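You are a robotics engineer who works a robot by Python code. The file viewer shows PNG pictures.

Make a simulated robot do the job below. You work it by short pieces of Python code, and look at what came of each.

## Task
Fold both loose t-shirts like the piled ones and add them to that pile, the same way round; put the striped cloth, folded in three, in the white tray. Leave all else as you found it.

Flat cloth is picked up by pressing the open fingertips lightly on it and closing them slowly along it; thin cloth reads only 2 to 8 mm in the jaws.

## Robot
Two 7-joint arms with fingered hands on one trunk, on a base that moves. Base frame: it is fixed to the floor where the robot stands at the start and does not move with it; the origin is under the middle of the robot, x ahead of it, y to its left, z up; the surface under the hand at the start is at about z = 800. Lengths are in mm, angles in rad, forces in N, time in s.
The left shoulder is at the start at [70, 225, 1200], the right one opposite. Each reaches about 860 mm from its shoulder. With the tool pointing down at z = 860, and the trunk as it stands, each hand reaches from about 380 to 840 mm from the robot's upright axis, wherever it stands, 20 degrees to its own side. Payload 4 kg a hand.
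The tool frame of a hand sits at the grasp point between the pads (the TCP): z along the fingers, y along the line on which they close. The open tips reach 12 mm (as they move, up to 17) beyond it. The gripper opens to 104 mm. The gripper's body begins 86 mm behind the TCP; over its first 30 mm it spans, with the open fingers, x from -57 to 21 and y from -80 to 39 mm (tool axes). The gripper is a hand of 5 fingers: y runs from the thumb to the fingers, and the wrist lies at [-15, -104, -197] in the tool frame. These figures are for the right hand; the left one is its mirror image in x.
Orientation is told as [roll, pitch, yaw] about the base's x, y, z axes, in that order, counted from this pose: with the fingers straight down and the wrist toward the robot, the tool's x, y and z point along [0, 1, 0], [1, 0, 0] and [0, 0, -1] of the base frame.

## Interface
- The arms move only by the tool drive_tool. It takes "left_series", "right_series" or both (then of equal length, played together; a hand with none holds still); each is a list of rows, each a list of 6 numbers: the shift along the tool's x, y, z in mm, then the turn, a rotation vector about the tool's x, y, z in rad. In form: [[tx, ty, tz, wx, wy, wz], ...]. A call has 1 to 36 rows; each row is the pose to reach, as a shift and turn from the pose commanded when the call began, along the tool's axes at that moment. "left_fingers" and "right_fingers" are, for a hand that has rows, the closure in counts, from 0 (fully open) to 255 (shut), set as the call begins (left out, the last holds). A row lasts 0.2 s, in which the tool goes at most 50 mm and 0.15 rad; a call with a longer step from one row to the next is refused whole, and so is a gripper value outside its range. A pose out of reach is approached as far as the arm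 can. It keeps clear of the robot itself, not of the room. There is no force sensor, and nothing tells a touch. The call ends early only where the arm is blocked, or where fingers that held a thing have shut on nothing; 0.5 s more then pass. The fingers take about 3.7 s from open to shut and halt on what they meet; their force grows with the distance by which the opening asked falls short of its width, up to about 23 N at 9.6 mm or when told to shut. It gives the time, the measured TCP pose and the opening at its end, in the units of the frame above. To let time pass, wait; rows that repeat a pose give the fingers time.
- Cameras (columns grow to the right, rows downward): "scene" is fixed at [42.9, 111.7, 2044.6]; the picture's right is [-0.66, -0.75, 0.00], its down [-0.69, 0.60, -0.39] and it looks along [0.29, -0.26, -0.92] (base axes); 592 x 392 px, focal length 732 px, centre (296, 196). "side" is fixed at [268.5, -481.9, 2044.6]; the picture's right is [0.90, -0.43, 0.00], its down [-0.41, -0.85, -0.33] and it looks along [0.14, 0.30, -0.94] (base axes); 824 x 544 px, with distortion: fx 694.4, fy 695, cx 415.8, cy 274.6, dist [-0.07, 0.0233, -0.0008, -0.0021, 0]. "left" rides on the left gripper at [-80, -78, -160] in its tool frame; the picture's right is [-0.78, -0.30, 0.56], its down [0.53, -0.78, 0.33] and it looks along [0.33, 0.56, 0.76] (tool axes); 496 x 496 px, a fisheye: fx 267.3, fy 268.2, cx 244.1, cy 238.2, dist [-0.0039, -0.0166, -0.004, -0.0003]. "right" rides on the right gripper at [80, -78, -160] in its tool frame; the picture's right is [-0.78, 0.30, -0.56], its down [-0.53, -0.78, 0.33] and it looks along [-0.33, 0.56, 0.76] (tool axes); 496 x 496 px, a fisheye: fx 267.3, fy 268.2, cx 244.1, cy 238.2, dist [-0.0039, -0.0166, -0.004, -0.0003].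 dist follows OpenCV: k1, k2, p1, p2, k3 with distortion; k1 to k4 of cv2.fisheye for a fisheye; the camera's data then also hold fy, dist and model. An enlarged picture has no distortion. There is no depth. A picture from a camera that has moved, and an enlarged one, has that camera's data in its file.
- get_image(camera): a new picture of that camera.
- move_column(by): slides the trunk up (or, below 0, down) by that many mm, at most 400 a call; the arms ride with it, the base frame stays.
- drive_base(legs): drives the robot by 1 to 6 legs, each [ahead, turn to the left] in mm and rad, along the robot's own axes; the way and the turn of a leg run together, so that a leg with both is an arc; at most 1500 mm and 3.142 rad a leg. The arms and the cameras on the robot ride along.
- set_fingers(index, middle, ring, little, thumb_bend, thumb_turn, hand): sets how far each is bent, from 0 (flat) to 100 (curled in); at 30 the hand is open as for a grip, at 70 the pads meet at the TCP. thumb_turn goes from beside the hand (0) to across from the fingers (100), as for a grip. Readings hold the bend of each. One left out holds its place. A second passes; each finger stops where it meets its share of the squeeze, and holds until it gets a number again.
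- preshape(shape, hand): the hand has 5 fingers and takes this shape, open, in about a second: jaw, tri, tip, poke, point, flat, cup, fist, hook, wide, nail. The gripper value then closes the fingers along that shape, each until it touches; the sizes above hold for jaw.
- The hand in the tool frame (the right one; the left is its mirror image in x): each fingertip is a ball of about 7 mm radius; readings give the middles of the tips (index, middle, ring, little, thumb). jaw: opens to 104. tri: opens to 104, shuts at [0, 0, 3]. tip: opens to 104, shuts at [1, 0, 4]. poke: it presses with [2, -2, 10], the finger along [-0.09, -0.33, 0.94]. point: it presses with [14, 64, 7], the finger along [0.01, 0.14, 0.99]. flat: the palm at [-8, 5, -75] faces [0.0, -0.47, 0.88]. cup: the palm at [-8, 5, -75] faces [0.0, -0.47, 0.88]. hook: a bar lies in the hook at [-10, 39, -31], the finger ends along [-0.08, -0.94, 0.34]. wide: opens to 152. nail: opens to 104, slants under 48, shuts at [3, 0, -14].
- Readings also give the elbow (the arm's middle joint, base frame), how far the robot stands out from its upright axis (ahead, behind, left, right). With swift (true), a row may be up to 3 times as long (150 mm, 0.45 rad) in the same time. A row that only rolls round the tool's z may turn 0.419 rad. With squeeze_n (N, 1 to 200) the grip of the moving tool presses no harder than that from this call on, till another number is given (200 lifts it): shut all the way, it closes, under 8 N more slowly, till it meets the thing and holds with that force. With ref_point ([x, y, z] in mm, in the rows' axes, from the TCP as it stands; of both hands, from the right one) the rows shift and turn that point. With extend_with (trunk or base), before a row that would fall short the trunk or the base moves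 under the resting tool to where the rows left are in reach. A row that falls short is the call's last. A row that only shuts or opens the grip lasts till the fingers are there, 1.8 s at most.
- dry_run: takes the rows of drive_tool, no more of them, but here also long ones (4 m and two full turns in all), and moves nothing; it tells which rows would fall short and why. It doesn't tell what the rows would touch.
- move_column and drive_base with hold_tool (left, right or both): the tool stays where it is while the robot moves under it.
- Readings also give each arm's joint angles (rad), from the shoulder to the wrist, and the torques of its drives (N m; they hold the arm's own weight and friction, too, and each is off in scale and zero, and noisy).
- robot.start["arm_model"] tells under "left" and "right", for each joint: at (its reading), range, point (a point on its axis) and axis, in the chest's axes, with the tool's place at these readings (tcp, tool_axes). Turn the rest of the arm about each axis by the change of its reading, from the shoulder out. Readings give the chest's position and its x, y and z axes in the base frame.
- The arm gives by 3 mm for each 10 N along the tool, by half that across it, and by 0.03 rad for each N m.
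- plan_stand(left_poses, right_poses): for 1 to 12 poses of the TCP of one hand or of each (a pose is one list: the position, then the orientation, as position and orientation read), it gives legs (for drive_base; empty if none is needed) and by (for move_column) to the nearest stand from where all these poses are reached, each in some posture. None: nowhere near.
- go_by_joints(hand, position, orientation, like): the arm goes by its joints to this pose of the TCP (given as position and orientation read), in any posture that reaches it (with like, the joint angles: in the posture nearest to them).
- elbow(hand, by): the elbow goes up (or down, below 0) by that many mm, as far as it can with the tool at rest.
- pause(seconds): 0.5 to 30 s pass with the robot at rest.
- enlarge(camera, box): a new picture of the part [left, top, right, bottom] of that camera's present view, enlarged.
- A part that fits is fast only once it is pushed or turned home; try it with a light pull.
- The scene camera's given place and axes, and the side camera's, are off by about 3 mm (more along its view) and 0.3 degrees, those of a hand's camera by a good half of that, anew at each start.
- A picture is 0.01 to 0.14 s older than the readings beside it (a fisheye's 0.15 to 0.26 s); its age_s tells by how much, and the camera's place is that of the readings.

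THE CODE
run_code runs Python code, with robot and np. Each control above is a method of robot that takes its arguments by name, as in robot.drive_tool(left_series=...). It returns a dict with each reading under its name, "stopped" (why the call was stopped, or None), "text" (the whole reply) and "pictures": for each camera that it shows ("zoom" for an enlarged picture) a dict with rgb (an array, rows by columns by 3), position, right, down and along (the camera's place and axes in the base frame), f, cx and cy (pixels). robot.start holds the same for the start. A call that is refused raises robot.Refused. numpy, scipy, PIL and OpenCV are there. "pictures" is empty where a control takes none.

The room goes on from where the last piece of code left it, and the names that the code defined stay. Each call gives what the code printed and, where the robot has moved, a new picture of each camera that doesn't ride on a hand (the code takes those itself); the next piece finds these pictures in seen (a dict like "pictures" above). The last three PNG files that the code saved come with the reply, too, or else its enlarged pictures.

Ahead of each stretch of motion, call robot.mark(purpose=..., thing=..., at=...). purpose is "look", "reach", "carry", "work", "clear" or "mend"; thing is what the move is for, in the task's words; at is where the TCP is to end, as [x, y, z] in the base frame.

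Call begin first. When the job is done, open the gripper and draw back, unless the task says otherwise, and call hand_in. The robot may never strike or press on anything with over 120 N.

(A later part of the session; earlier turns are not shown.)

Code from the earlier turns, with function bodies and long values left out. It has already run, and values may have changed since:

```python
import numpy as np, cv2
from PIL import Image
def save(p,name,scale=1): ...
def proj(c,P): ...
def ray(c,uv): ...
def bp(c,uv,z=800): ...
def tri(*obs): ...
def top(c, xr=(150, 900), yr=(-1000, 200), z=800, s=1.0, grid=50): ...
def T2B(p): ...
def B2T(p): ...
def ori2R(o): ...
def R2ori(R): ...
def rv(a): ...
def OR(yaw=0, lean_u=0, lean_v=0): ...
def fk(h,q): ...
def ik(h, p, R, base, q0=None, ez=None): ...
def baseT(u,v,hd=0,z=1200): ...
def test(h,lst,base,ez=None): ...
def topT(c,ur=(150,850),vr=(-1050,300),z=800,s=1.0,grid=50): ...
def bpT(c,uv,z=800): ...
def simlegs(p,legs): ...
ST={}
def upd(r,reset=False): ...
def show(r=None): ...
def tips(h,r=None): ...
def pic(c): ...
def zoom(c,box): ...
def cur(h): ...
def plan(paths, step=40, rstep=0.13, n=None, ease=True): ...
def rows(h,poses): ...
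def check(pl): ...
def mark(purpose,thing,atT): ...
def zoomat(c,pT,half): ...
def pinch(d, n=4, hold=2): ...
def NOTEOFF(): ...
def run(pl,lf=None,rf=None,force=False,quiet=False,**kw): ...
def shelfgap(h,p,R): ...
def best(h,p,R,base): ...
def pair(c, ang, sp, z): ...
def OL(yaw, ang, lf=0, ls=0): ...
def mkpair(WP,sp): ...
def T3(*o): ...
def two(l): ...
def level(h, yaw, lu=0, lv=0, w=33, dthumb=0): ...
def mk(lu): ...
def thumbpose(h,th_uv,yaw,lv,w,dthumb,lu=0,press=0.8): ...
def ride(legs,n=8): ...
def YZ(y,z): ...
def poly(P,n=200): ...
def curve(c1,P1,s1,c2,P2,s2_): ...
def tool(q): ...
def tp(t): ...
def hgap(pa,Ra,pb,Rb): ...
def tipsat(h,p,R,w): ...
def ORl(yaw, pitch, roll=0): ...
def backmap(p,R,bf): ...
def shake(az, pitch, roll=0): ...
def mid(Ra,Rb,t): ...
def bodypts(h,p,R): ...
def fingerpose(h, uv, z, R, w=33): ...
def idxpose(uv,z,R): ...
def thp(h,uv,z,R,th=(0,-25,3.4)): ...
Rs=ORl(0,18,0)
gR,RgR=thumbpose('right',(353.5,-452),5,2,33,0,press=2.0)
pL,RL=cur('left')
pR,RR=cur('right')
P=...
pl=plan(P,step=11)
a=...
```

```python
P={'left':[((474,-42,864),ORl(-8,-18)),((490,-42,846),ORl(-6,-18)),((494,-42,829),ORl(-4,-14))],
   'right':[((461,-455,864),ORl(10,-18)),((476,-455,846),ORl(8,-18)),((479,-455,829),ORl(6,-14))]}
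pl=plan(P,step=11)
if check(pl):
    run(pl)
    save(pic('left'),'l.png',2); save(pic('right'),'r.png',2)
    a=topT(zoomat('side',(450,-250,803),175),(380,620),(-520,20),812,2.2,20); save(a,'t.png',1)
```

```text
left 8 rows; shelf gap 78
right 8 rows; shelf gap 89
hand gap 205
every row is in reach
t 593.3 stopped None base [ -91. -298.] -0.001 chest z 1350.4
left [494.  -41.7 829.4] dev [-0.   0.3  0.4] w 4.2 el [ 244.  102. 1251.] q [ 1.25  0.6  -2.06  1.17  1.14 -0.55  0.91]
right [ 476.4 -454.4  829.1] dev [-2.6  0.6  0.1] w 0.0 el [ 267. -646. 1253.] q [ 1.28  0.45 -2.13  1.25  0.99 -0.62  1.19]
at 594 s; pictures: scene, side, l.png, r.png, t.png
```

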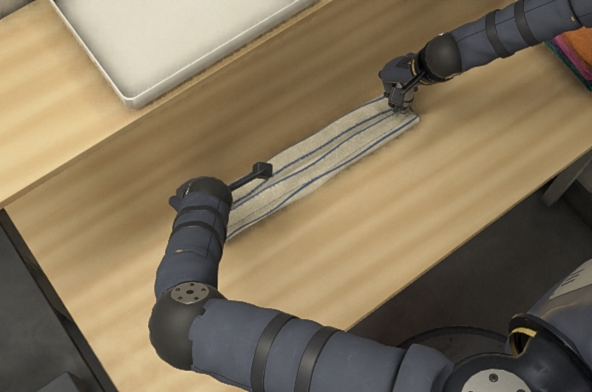

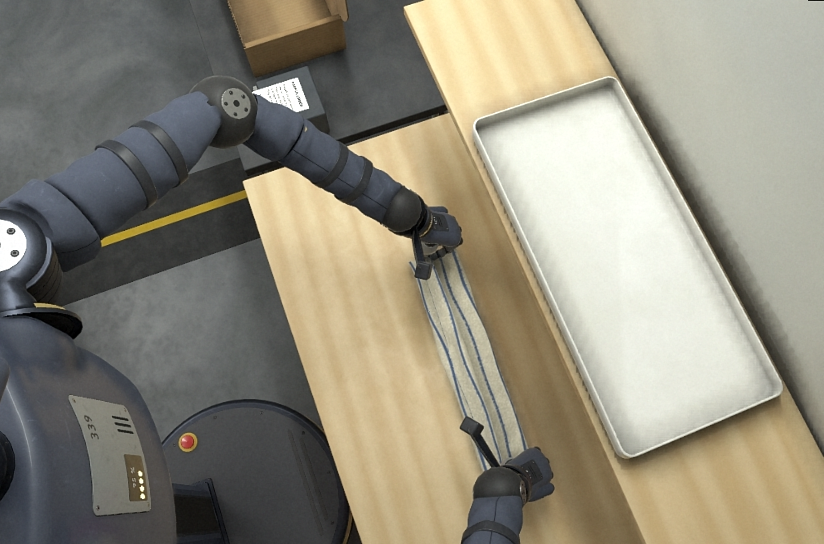

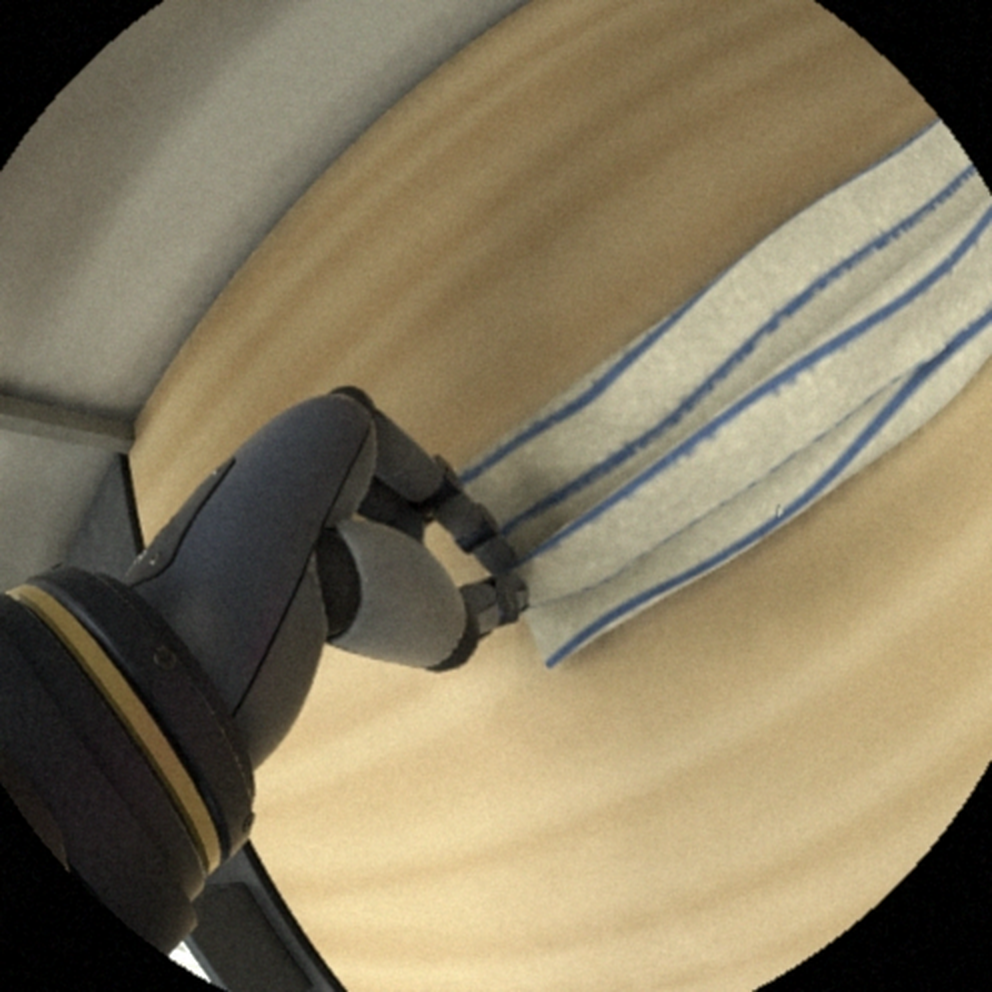

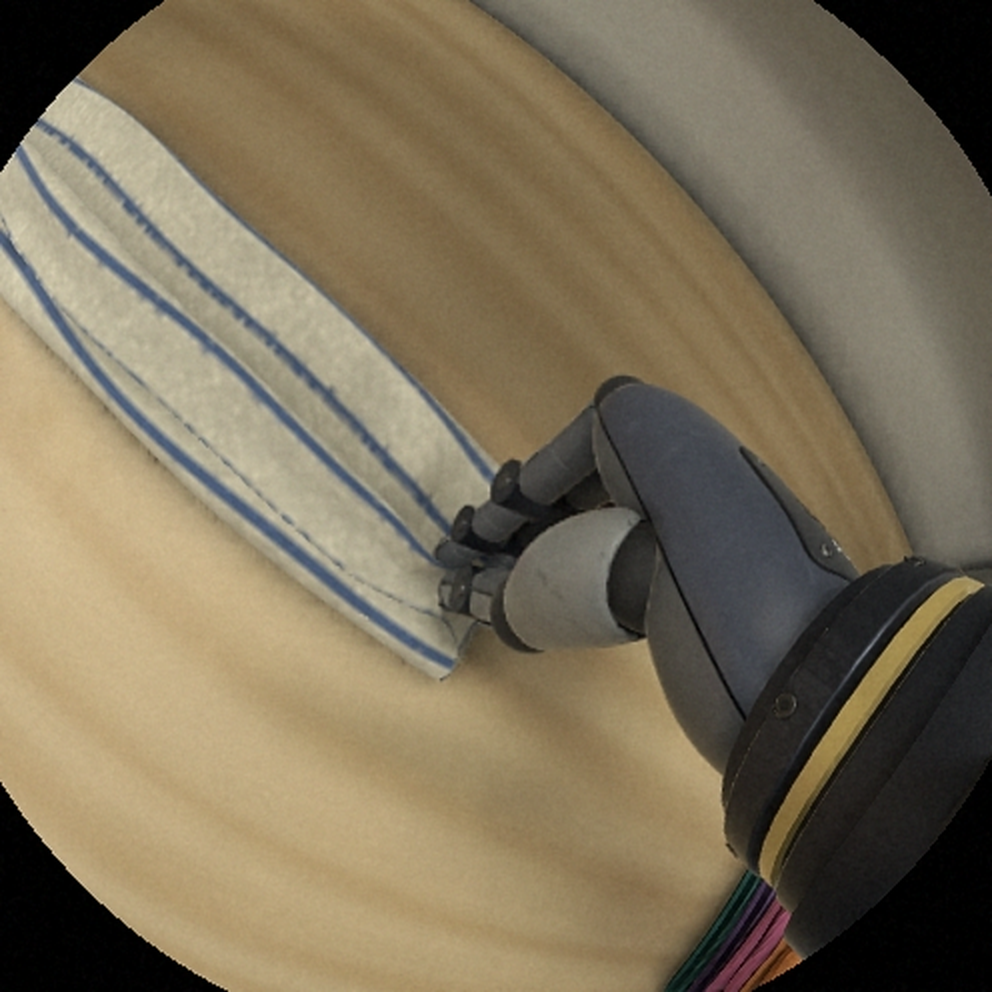

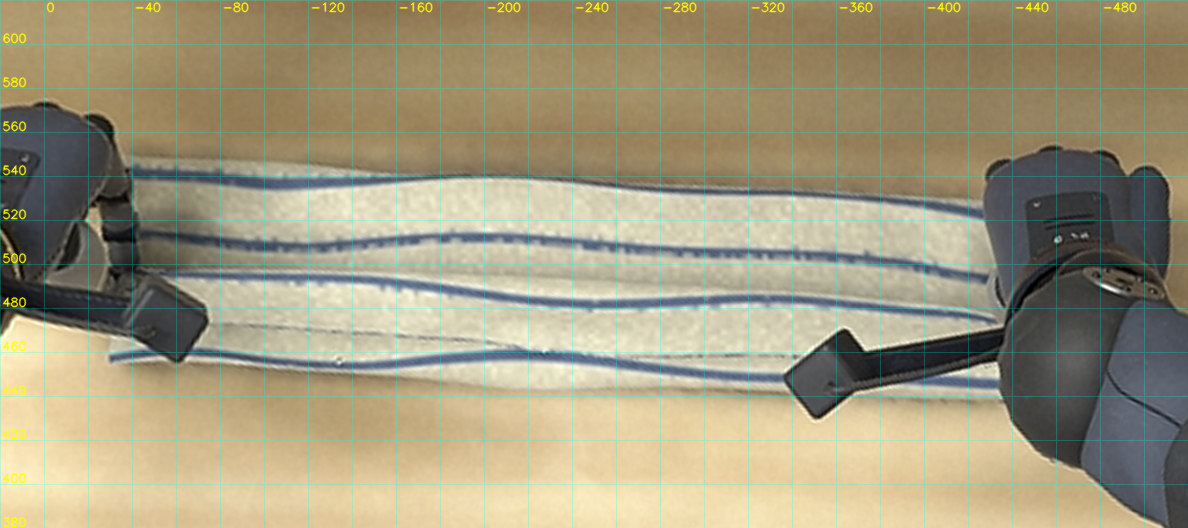

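```python
def thw(uv,z,R,w): return thp(None,uv,z,R,(0,-(w/2+7),3.4))
print(np.round(tips('left')[[0,4]],1),np.round(tips('right')[[0,4]],1))
w=20
Lw=[thw((489,-42),823,ORl(-4,-8),9),thw((496,-42),820,ORl(-4,0),w),thw((520,-41),818,ORl(-4,6),w),thw((546,-39),817,ORl(-4,8),w)]
Rw=[thw((476,-455),823,ORl(6,-8),8),thw((483,-455),820,ORl(6,0),w),thw((507,-456),818,ORl(6,6),w),thw((533,-458),817,ORl(6,8),w)]
p1=plan({'left':Lw[:2],'right':Rw[:2]},n=4,ease=False)
for h,l in(('left',Lw),('right',Rw)):
    a,b,c=l[1],l[2],l[3]
    p1[h]+=[(a[0]+(b[0]-a[0])*t,mid(a[1],b[1],t)) for t in(1/3,2/3,1)]+[(b[0]+(c[0]-b[0])*t,mid(b[1],c[1],t)) for t in(.3,.6,.85,1)]
if check(p1):
    run(p1,lf=206,rf=206)
    print(np.round(tips('left')[[0,4]],1),np.round(tips('right')[[0,4]],1))
    save(pic('left'),'l.png',2); save(pic('right'),'r.png',2)
    a=topT(zoomat('side',(450,-250,803),175),(380,620),(-520,20),812,2.2,20); save(a,'t.png',1)
```

```text
[[500.  -43.8 825.2]
 [485.7 -41.6 829.5]] [[ 478.5 -446.7  823.6]
 [ 469.  -455.1  826.6]]
left 11 rows; shelf gap 111
right 11 rows; shelf gap 122
hand gap 205
every row is in reach
t 597.0 stopped None base [ -91. -298.] -0.001 chest z 1350.5
left [561.5 -39.2 823.4] dev [-0.8  1.   0.7] w 19.6 el [ 220.  100. 1201.] q [ 1.03  0.59 -1.8   1.06  0.28 -0.4   1.46]
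right [ 546.6 -456.3  822.8] dev [-2.7  0.   0.1] w 21.3 el [ 246. -648. 1204.] q [ 1.09  0.46 -1.94  1.14  0.22 -0.54  1.64]
[[578.9 -41.2 821.3]
 [544.4 -37.4 818. ]] [[ 563.9 -448.5  821.6]
 [ 529.6 -458.5  818.2]]
at 597 s; pictures: scene, side, l.png, r.png, t.png
```

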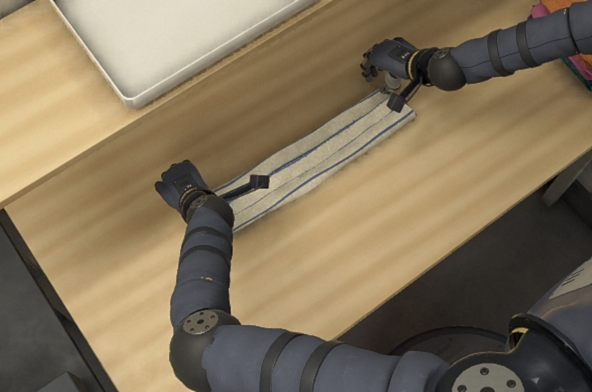

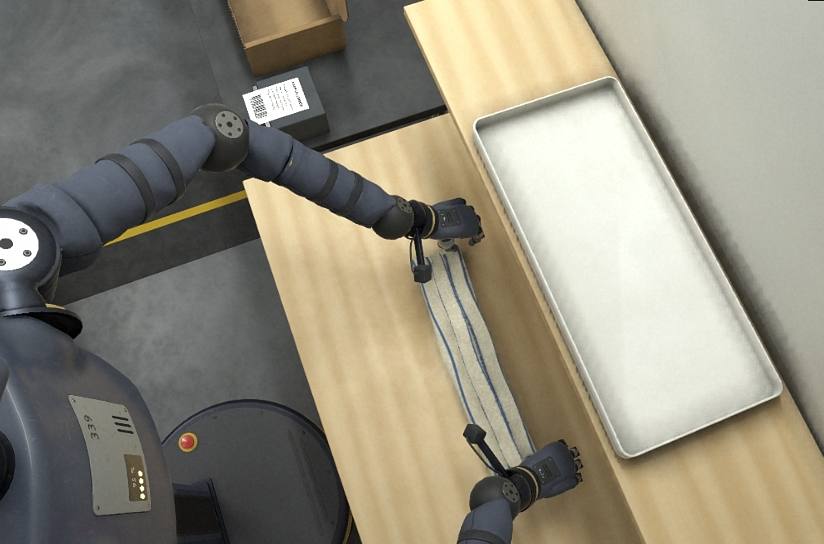

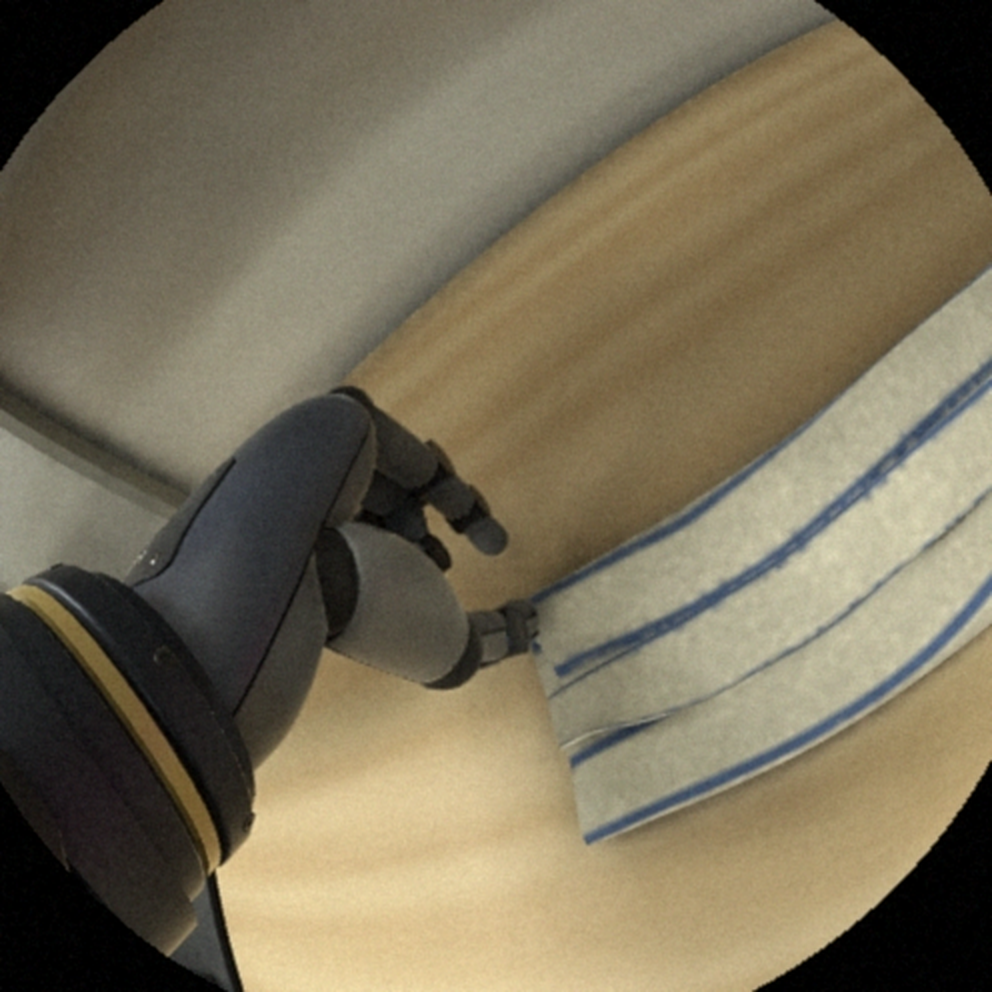

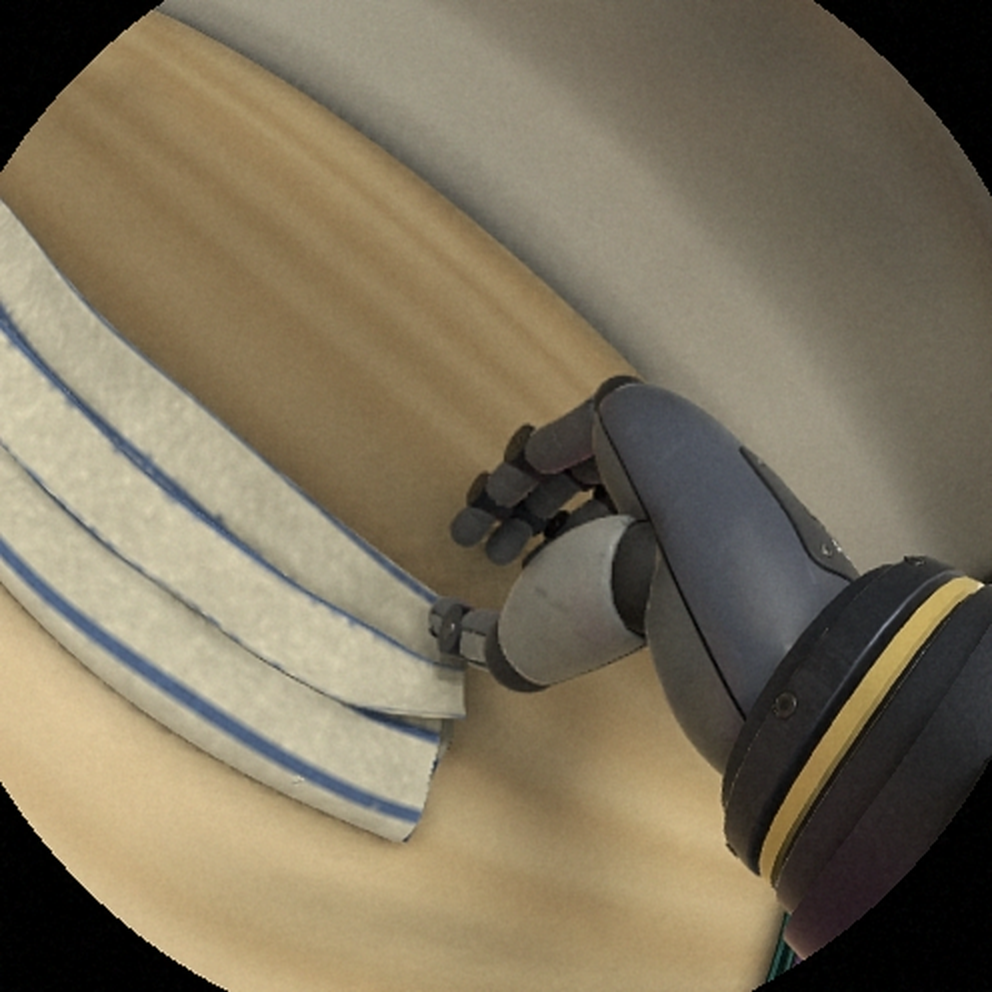

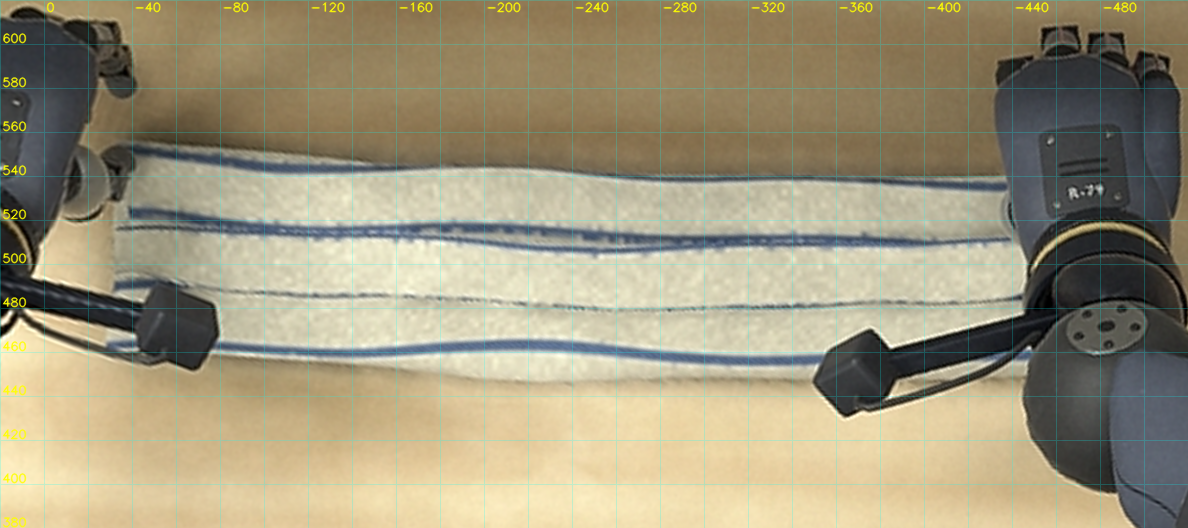

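```python
mark('mend','striped cloth',(478,-356,820))
pL,RL=cur('left'); pR,RR=cur('right')
run(plan({'left':[(pL+[2,0,14],None),(pL+[-14,-16,34],ORl(-3,5,-2))],'right':[(pR+[2,0,14],None),(pR+[-14,16,34],ORl(4,5,2))]},step=22),quiet=True)
r=robot.preshape(shape='jaw',hand='left'); upd(r)
RLs=ORl(-1,2,-6); RRs=ORl(-1,2,6)
hL=np.array([477,-146,842.]); hR=np.array([475.5,-356,842.])
pl=plan({'left':[(hL+[18,22,12],mid(cur('left')[1],RLs,.7)),(hL,RLs)],'right':[(hR+[18,-22,12],mid(cur('right')[1],RRs,.7)),(hR,RRs)]},n=14)
assert check(pl)
run(pl,lf=220,rf=220)
print(np.round(tips('left'),1),np.round(tips('right'),1))
save(topT(pic('left'),(420,580),(-260,-20),812,4,10),'l.png',1); save(topT(pic('right'),(420,580),(-480,-240),812,4,10),'r.png',1)
```

```text
left 14 rows; shelf gap 113
right 14 rows; shelf gap 123
hand gap 28
every row is in reach
t 602.5 stopped None base [ -91. -298.] -0.001 chest z 1350.2
left [ 477.2 -145.5  842.3] dev [0.2 0.5 0.3] w 13.0 el [ 219.  105. 1204.] q [ 1.04  0.61 -1.81  1.47  0.29 -0.74  1.62]
right [ 472.9 -355.3  842.6] dev [-2.6  0.7  0.6] w 13.1 el [ 253. -627. 1201.] q [ 1.09  0.39 -1.91  1.41  0.32 -0.86  1.78]
[[ 491.8 -152.   839.3]
 [ 491.6 -134.5  837.6]
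 [ 492.7 -117.4  840.4]
 [ 494.7 -101.6  849.7]
 [ 463.1 -146.1  839.3]] [[ 487.6 -349.4  840.3]
 [ 487.2 -366.   837.9]
 [ 487.7 -383.1  839.8]
 [ 488.4 -399.8  850.5]
 [ 458.3 -354.7  838.7]]
at 603 s; pictures: scene, side, l.png, r.png
```

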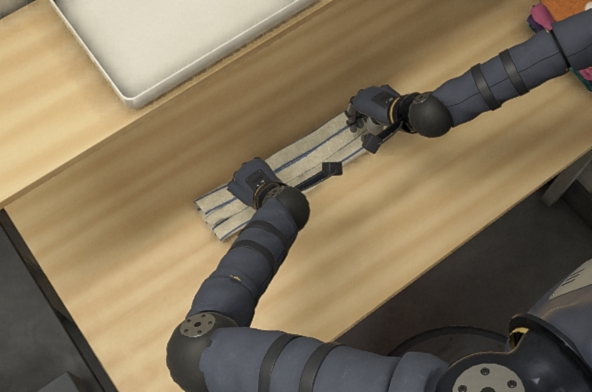

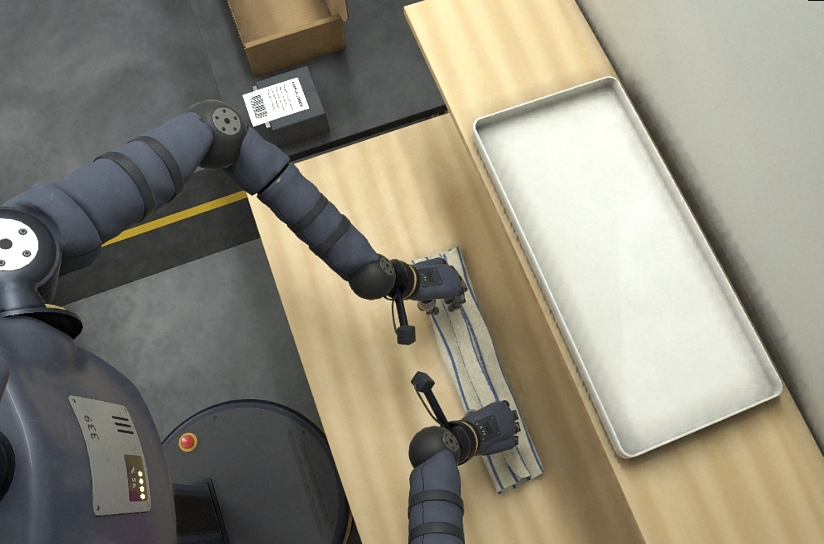

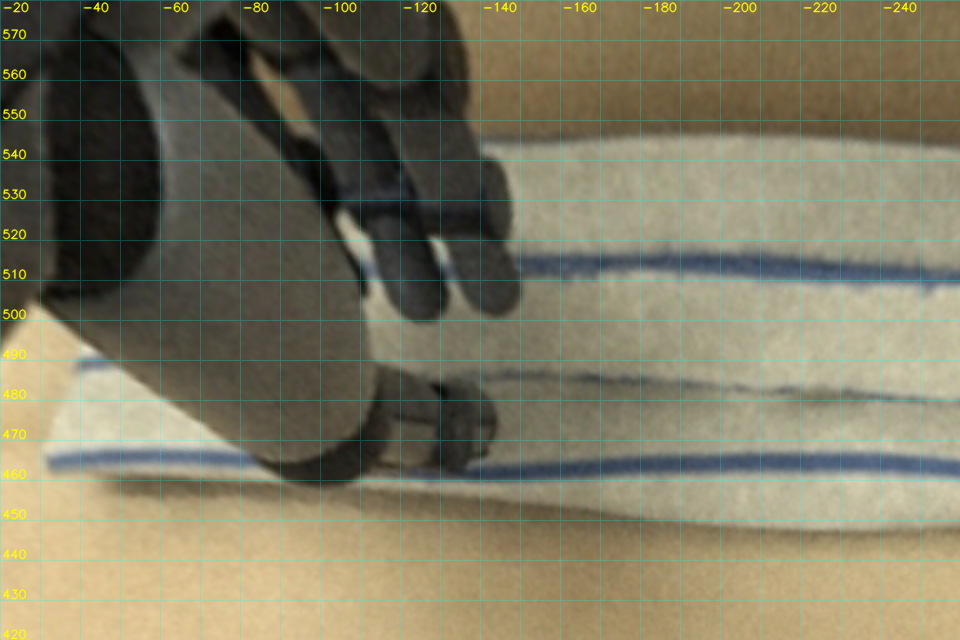

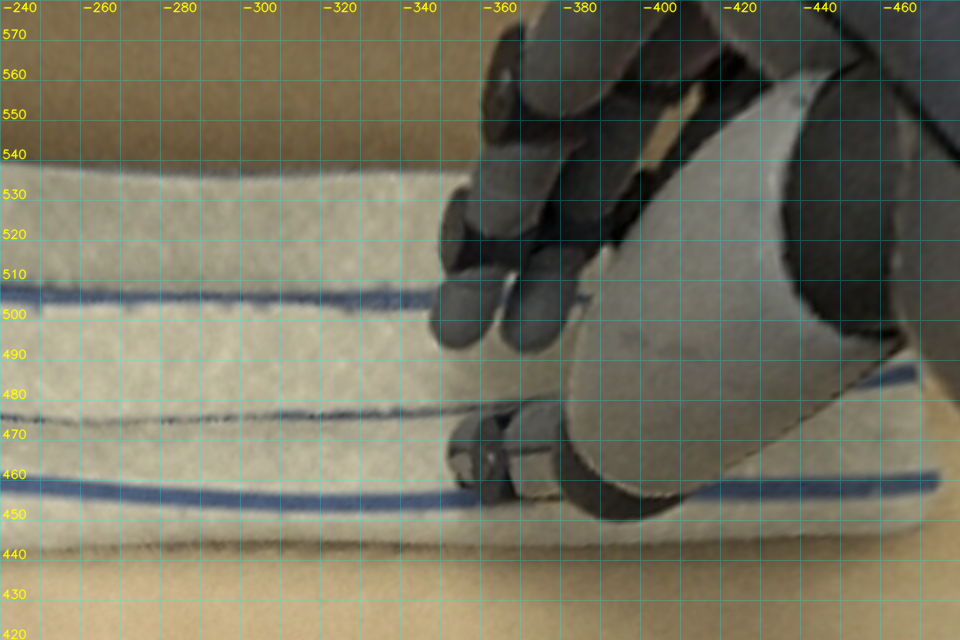

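```python
def spreadpose(h,th_uv,zt,zf,w,yaw,roll):
    sx=1 if h=='right' else -1; y=w/2+7.3
    bestq=None
    for pt in np.arange(-15,15,0.1):
        R=ORl(yaw,pt,roll); t=B2T(R@np.array([0,-y,3.3])); f=B2T(R@np.array([-11*sx,y,4.]))
        e=abs((f[2]-t[2])-(zf-zt))
        if bestq is None or e<bestq[0]: bestq=(e,np.array([th_uv[0],th_uv[1],zt])-t,R)
    return bestq[1],bestq[2]
TH_={'left':((463,-146),-1,-4.5),'right':((459.5,-356),-1,4.5)}
def sp(h,zt,zf,w): return spreadpose(h,TH_[h][0],zt,zf,w,TH_[h][1],TH_[h][2])
pl=plan({h:[sp(h,813.5,814.5,13)] for h in TH_},step=8)
assert check(pl)
run(pl)
print(np.round(tips('left'),1),np.round(tips('right'),1))
save(zoom('left',[190,200,340,350]),'l.png',1.5); save(zoom('right',[150,200,300,350]),'r.png',1.5)
```

```text
left 5 rows; shelf gap 173
right 5 rows; shelf gap 175
hand gap 19
every row is in reach
t 603.9 stopped None base [ -91. -298.] -0.001 chest z 1350.4
left [ 476.4 -145.7  819.6] dev [-0.   0.2  1.6] w 13.1 el [ 212.   96. 1183.] q [ 0.96  0.58 -1.78  1.41  0.14 -0.74  1.69]
right [ 470.  -356.4  818.8] dev [-3.   0.2  0.8] w 13.1 el [ 247. -617. 1184.] q [ 1.04  0.36 -1.93  1.35  0.2  -0.88  1.86]
[[ 491.1 -152.2  817.3]
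 [ 491.  -134.6  816. ]
 [ 492.  -117.5  819.2]
 [ 493.5 -102.   829. ]
 [ 462.6 -147.2  815.3]] [[ 484.8 -350.6  817. ]
 [ 484.4 -367.2  815.2]
 [ 484.7 -384.3  817.6]
 [ 484.6 -400.6  828.8]
 [ 455.6 -355.8  814.1]]
at 604 s; pictures: scene, side, l.png, r.png
```

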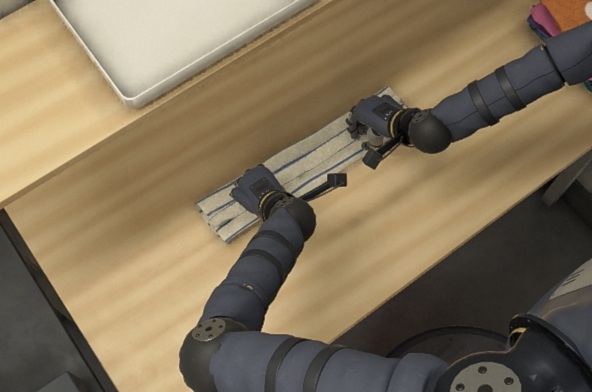

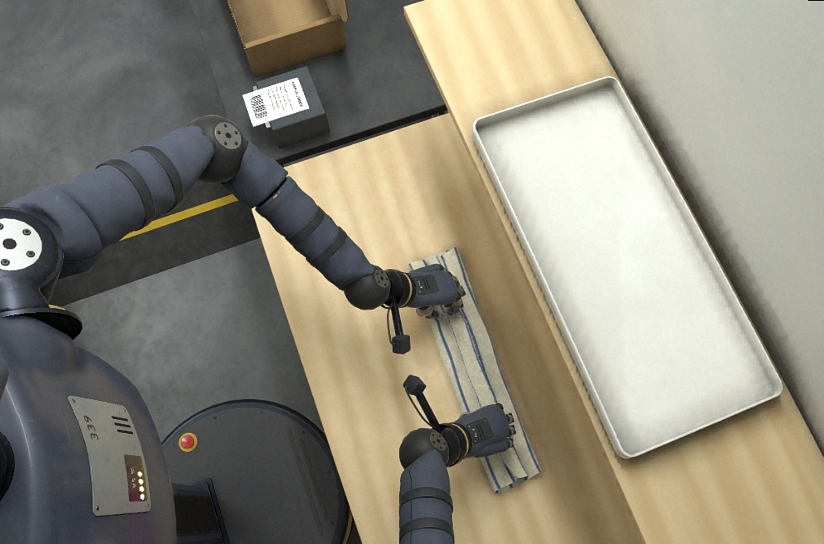

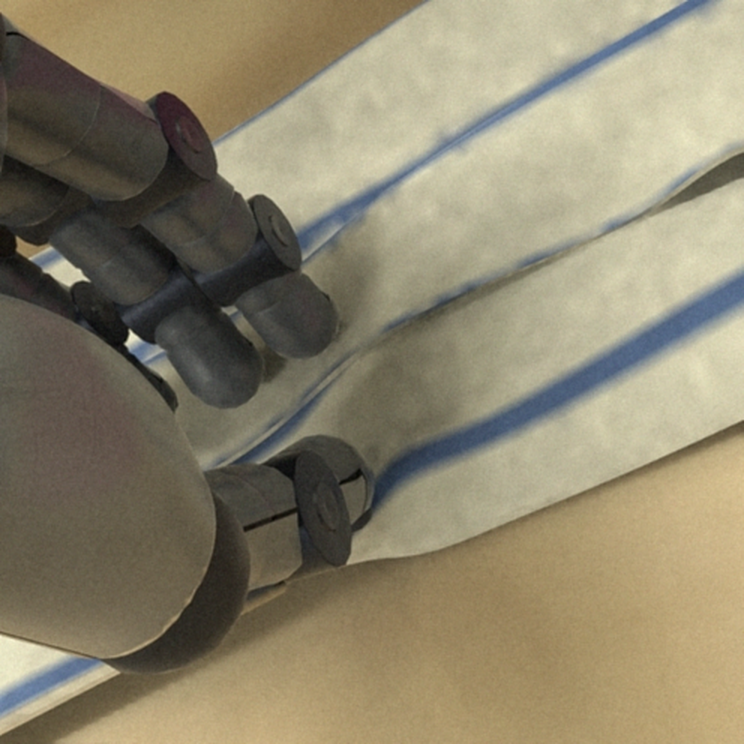

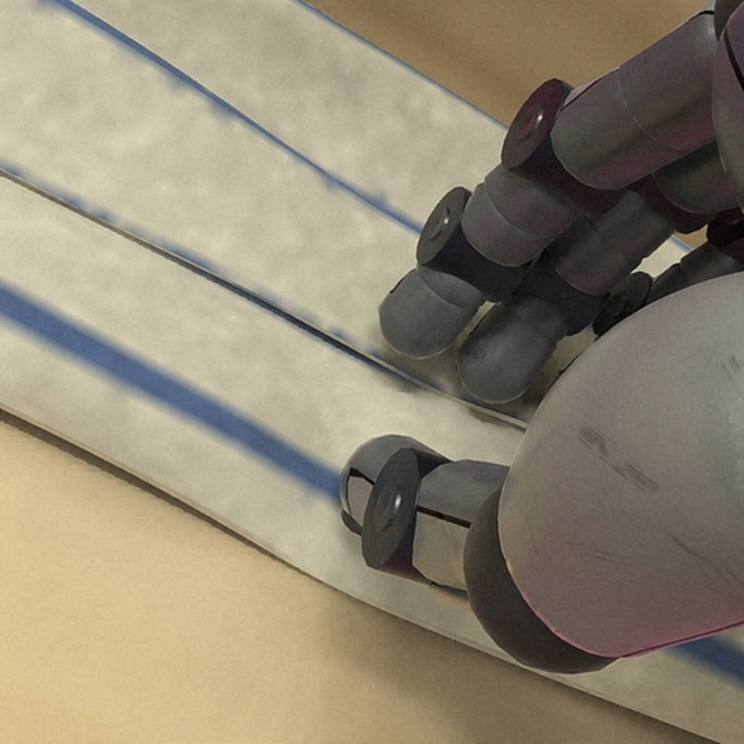

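```python
ZT={'left':(813.0,813.8),'right':(811.6,812.4)}
ws=[13,18,23.5,29,34.5,40,45,45]
pl={h:[sp(h,*ZT[h],w) for w in ws[1:]] for h in TH_}
assert check(pl)
run(plan({h:[sp(h,*ZT[h],13)] for h in TH_},n=1,ease=False),quiet=True)
run(pl,lf=146,rf=146)
print(np.round(tips('left'),1),np.round(tips('right'),1))
save(zoom('left',[170,150,390,370]),'l.png',1.7); save(zoom('right',[100,150,320,370]),'r.png',1.7)
a=topT(zoomat('side',(450,-250,803),175),(380,620),(-520,20),812,2.2,20); save(a,'t.png',1)
```

```text
left 7 rows; shelf gap 170
right 7 rows; shelf gap 175
hand gap 19
every row is in reach
t 606.3 stopped None base [ -91. -298.] -0.001 chest z 1350.2
left [ 493.3 -145.7  817.8] dev [0.6 0.5 0.3] w 43.7 el [ 226.   83. 1191.] q [ 1.02  0.54 -1.82  1.32  0.28 -0.69  1.62]
right [ 486.8 -356.6  816.4] dev [-2.3  0.3  0.3] w 43.3 el [ 252. -607. 1188.] q [ 1.06  0.33 -1.92  1.26  0.31 -0.81  1.77]
[[ 522.3 -151.9  815.4]
 [ 523.  -134.7  814.5]
 [ 521.9 -117.6  817.2]
 [ 524.7 -103.1  828. ]
 [ 463.  -145.8  814. ]] [[ 515.9 -350.8  813.9]
 [ 516.1 -368.7  812.7]
 [ 515.  -385.2  815.5]
 [ 516.3 -401.2  826.8]
 [ 456.5 -356.8  812.5]]
at 606 s; pictures: scene, side, l.png, r.png, t.png
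```

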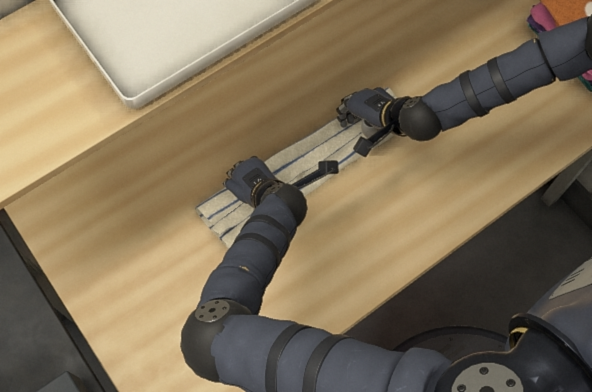

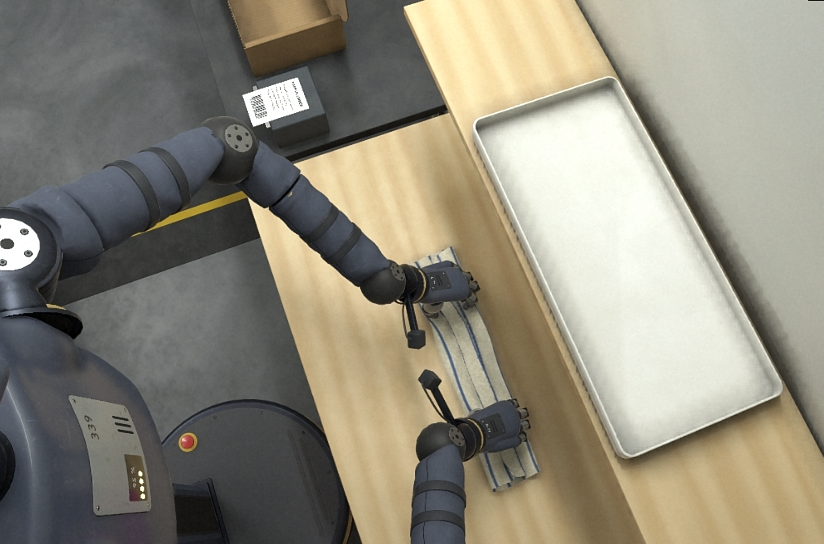

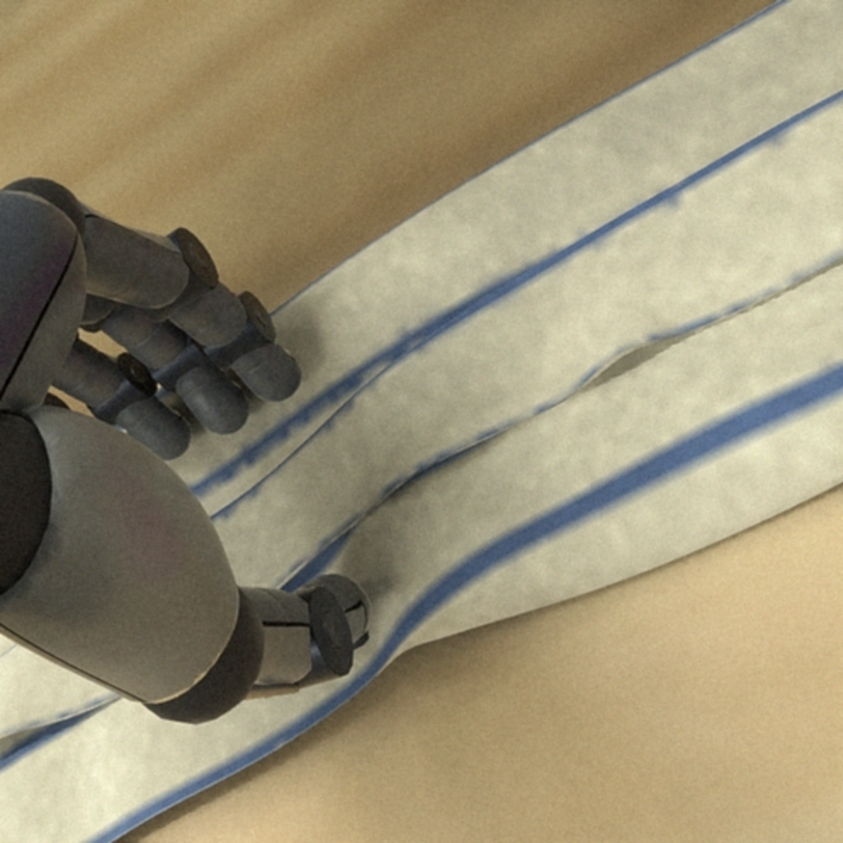

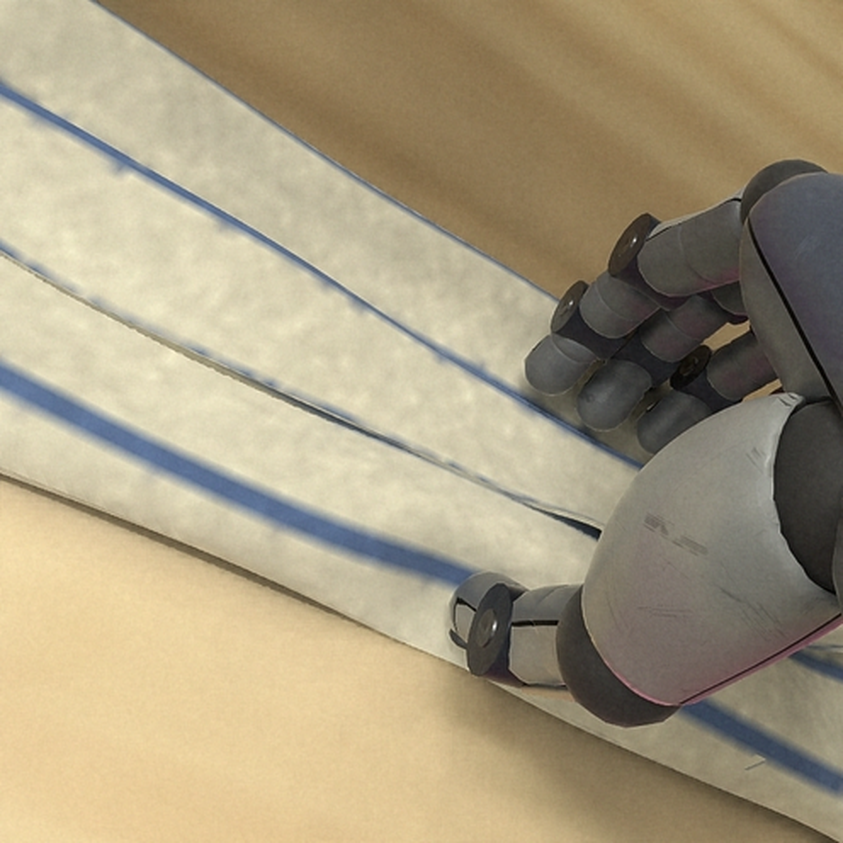

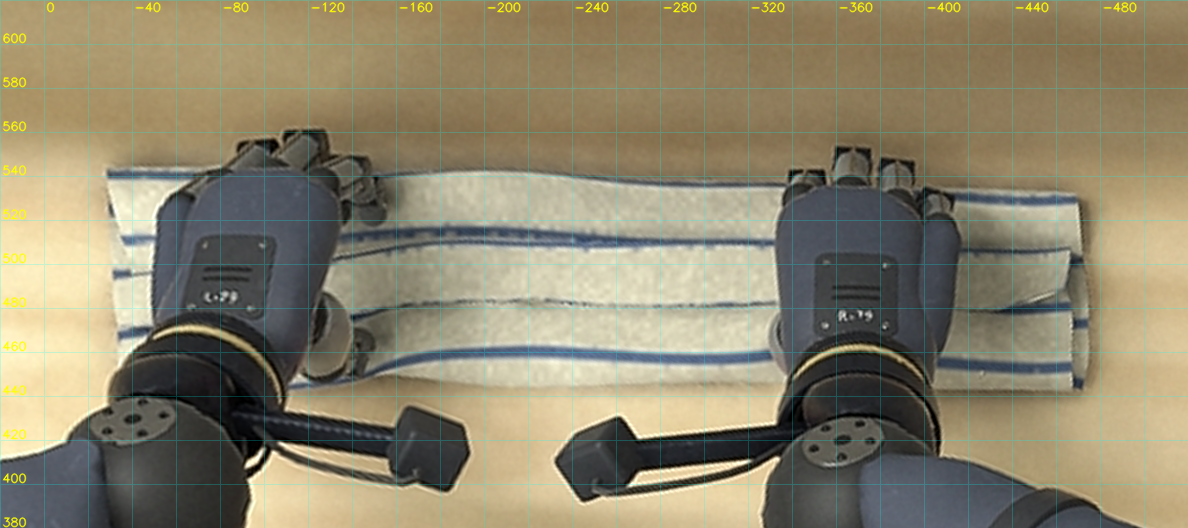

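```python
sR=zoomat('side',(490,-450,812),26); save(sR,'a.png',1.2)
cR=zoomat('scene',(490,-450,812),22); save(cR,'b.png',1.6)
sL=zoomat('side',(490,-45,812),26); cL=zoomat('scene',(490,-45,812),24)
im=np.hstack([np.array(Image.fromarray(sL['rgb']).resize((824,544))),np.array(Image.fromarray(cL['rgb']).resize((821,544)))]); save(im,'c.png',1)
```

```text
at 606 s; pictures: a.png, b.png, c.png
```

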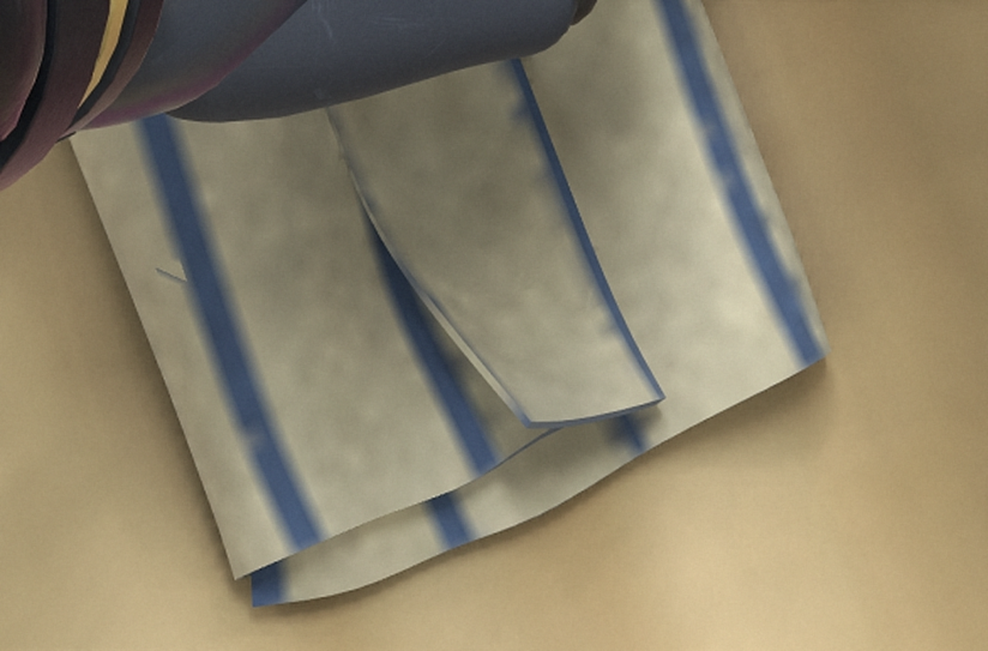

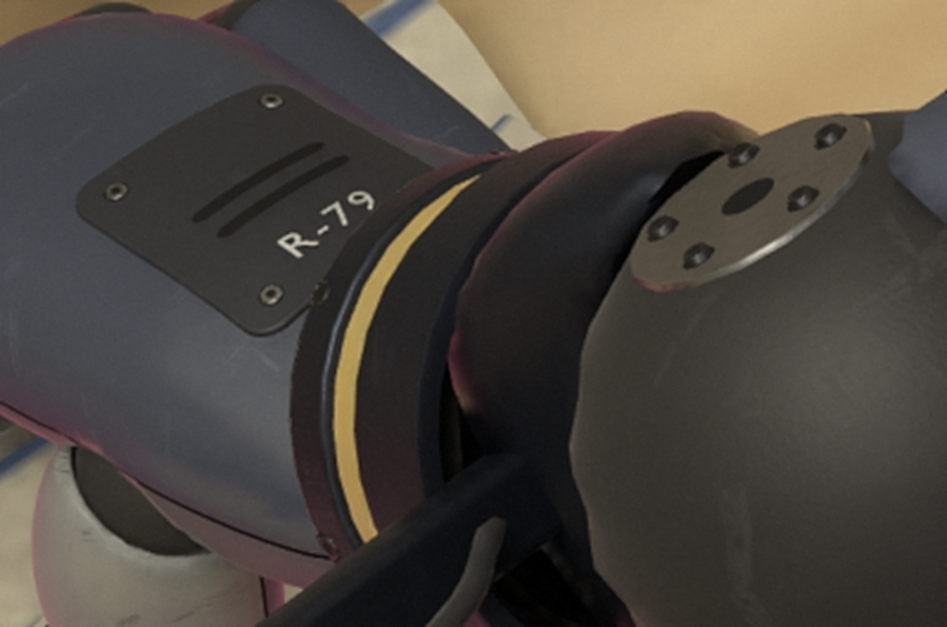

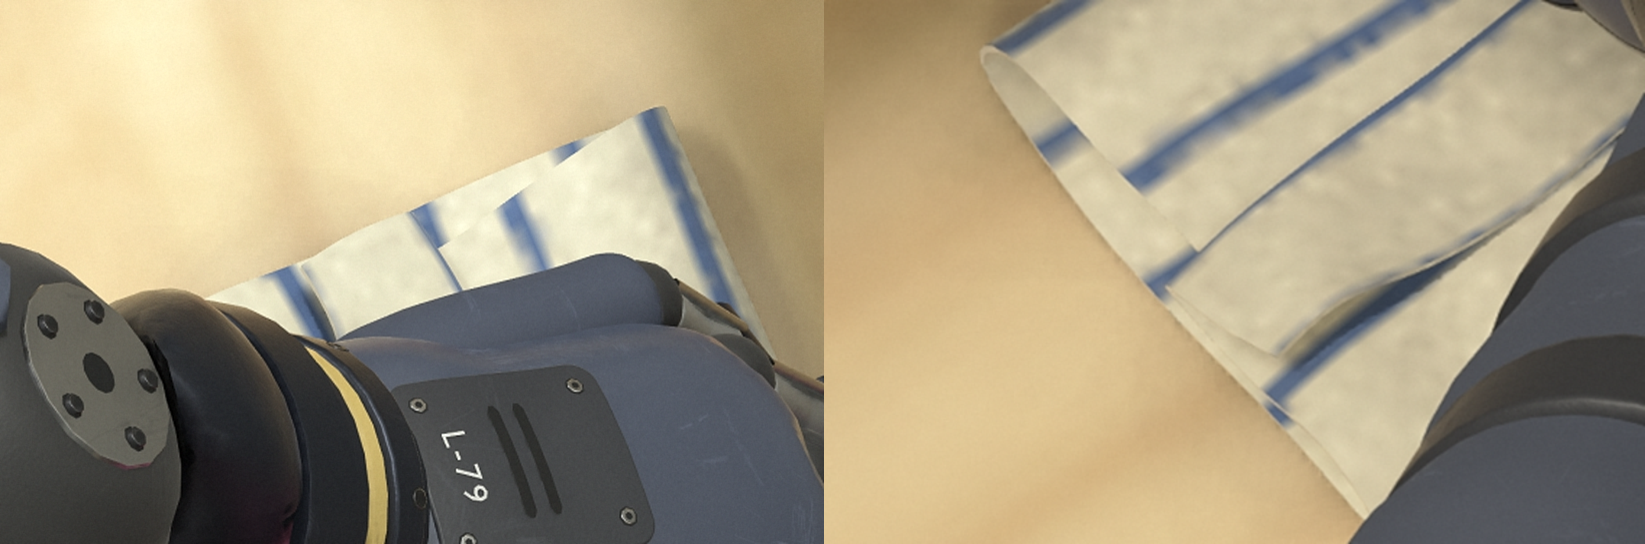

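```python
for n,q,z in(('tip',(528,424),824),('edge',(420,295),818),('crease',(662,400),815),('s60',(485,470),810),('fold',(236,580),808),('far',(826,356),806)):
    print('R',n,np.round(bpT(sR,np.array(q)/1.2,z),1))
for n,q,z in(('tip',(303,265),817),('crease',(440,245),812),('s60',(285,266),810),('far',(665,107),806)):
    print('L',n,np.round(bpT(sL,np.array(q),z),1))
k=821/592
offL=bpT(sL,np.array((665,107)),808)-bpT(cL,np.array((985-824,47))/k,808); print(offL)
for n,q,z in(('tip',(1278,355),817),('edge',(1345,305),817),('edge',(1440,260),816),('edge',(1600,150),815),('crease',(1172,290),812),('crease',(1400,90),812),('s60',(1272,392),810)):
    print('Lc',n,np.round(bpT(cL,(np.array(q)-[824,0])/k,z)+offL,1))
```

```text
R tip [ 487.  -463.2  824. ]
R edge [ 480.7 -441.9  818. ]
R crease [ 507.2 -466.9  815. ]
R s60 [ 481.  -466.8  810. ]
R fold [ 442.9 -468.   808. ]
R far [ 532.7 -469.7  806. ]
L tip [471.2 -36.4 817. ]
L crease [496.4 -39.9 812. ]
L s60 [469.  -33.1 810. ]
L far [545.7 -27.4 806. ]
[-2.74033728  5.73667455  0.        ]
Lc tip [470.4 -35.5 817. ]
Lc edge [471.1 -48.7 817. ]
Lc edge [468.8 -65.3 816. ]
Lc edge [469.6 -96.6 815. ]
Lc crease [491.2 -28.7 812. ]
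Lc crease [498.1 -77.1 812. ]
Lc s60 [468.3 -32.2 810. ]
at 606 s; pictures: none, as the robot has not moved
```

```python
w=43.5
def tw(uv,z,R,w=43.5): return thp(None,uv,z,R,(0,-(w/2+7.3),3.3))
RA=ORl(-2,10,0); RB=ORl(2,10,0)
pL,RL=cur('left'); pR,RR=cur('right')
L=[(pL+[0,0,14],RL),tw((457,-95),838,mid(RL,RA,.6)),tw((455,-47),826,RA),tw((455,-46),811.5,RA)]
Rr=[(pR+[0,0,14],RR),tw((466,-405),838,mid(RR,RB,.6)),tw((470,-453),826,RB),tw((470,-454),811.5,RB)]
mark('mend','striped cloth',Rr[-1][0])
pl=plan({'left':L,'right':Rr},step=22); assert check(pl)
run(pl,quiet=True)
print(np.round(tips('left')[[0,4]],1),np.round(tips('right')[[0,4]],1))
a=np.hstack([zoom('left',[190,220,350,380])['rgb'],zoom('right',[140,220,300,380])['rgb']]); save(a,'a.png',1.3)
run(plan({'left':[tw((474,-46),811.5,RA)],'right':[tw((489,-454),811.5,RB)]},step=6))
print(np.round(tips('left')[[0,4]],1),np.round(tips('right')[[0,4]],1))
a=np.hstack([zoom('left',[190,220,350,380])['rgb'],zoom('right',[140,220,300,380])['rgb']]); save(a,'b.png',1.3)
```

```text
left 8 rows; shelf gap 164
right 8 rows; shelf gap 166
hand gap 20
every row is in reach
[[511.7 -52.6 821.7]
 [453.2 -45.4 813.1]] [[ 524.6 -446.   821.5]
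 [ 467.6 -453.9  813.3]]
t 609.6 stopped None base [ -91. -298.] -0.001 chest z 1349.7
left [501.8 -47.1 820.4] dev [-0.2 -0.1  0.6] w 43.7 el [ 191.  133. 1197.] q [ 0.96  0.72 -1.79  1.35 -0.   -0.6   1.72]
right [ 514.3 -453.   820.7] dev [-2.7  0.   0.9] w 43.4 el [ 235. -662. 1198.] q [ 1.06  0.5  -1.94  1.29  0.07 -0.72  1.82]
[[530.8 -53.6 821.3]
 [472.3 -46.5 812.3]] [[ 543.2 -445.9  821.5]
 [ 486.2 -453.9  813.4]]
at 610 s; pictures: scene, side, a.png, b.png
```

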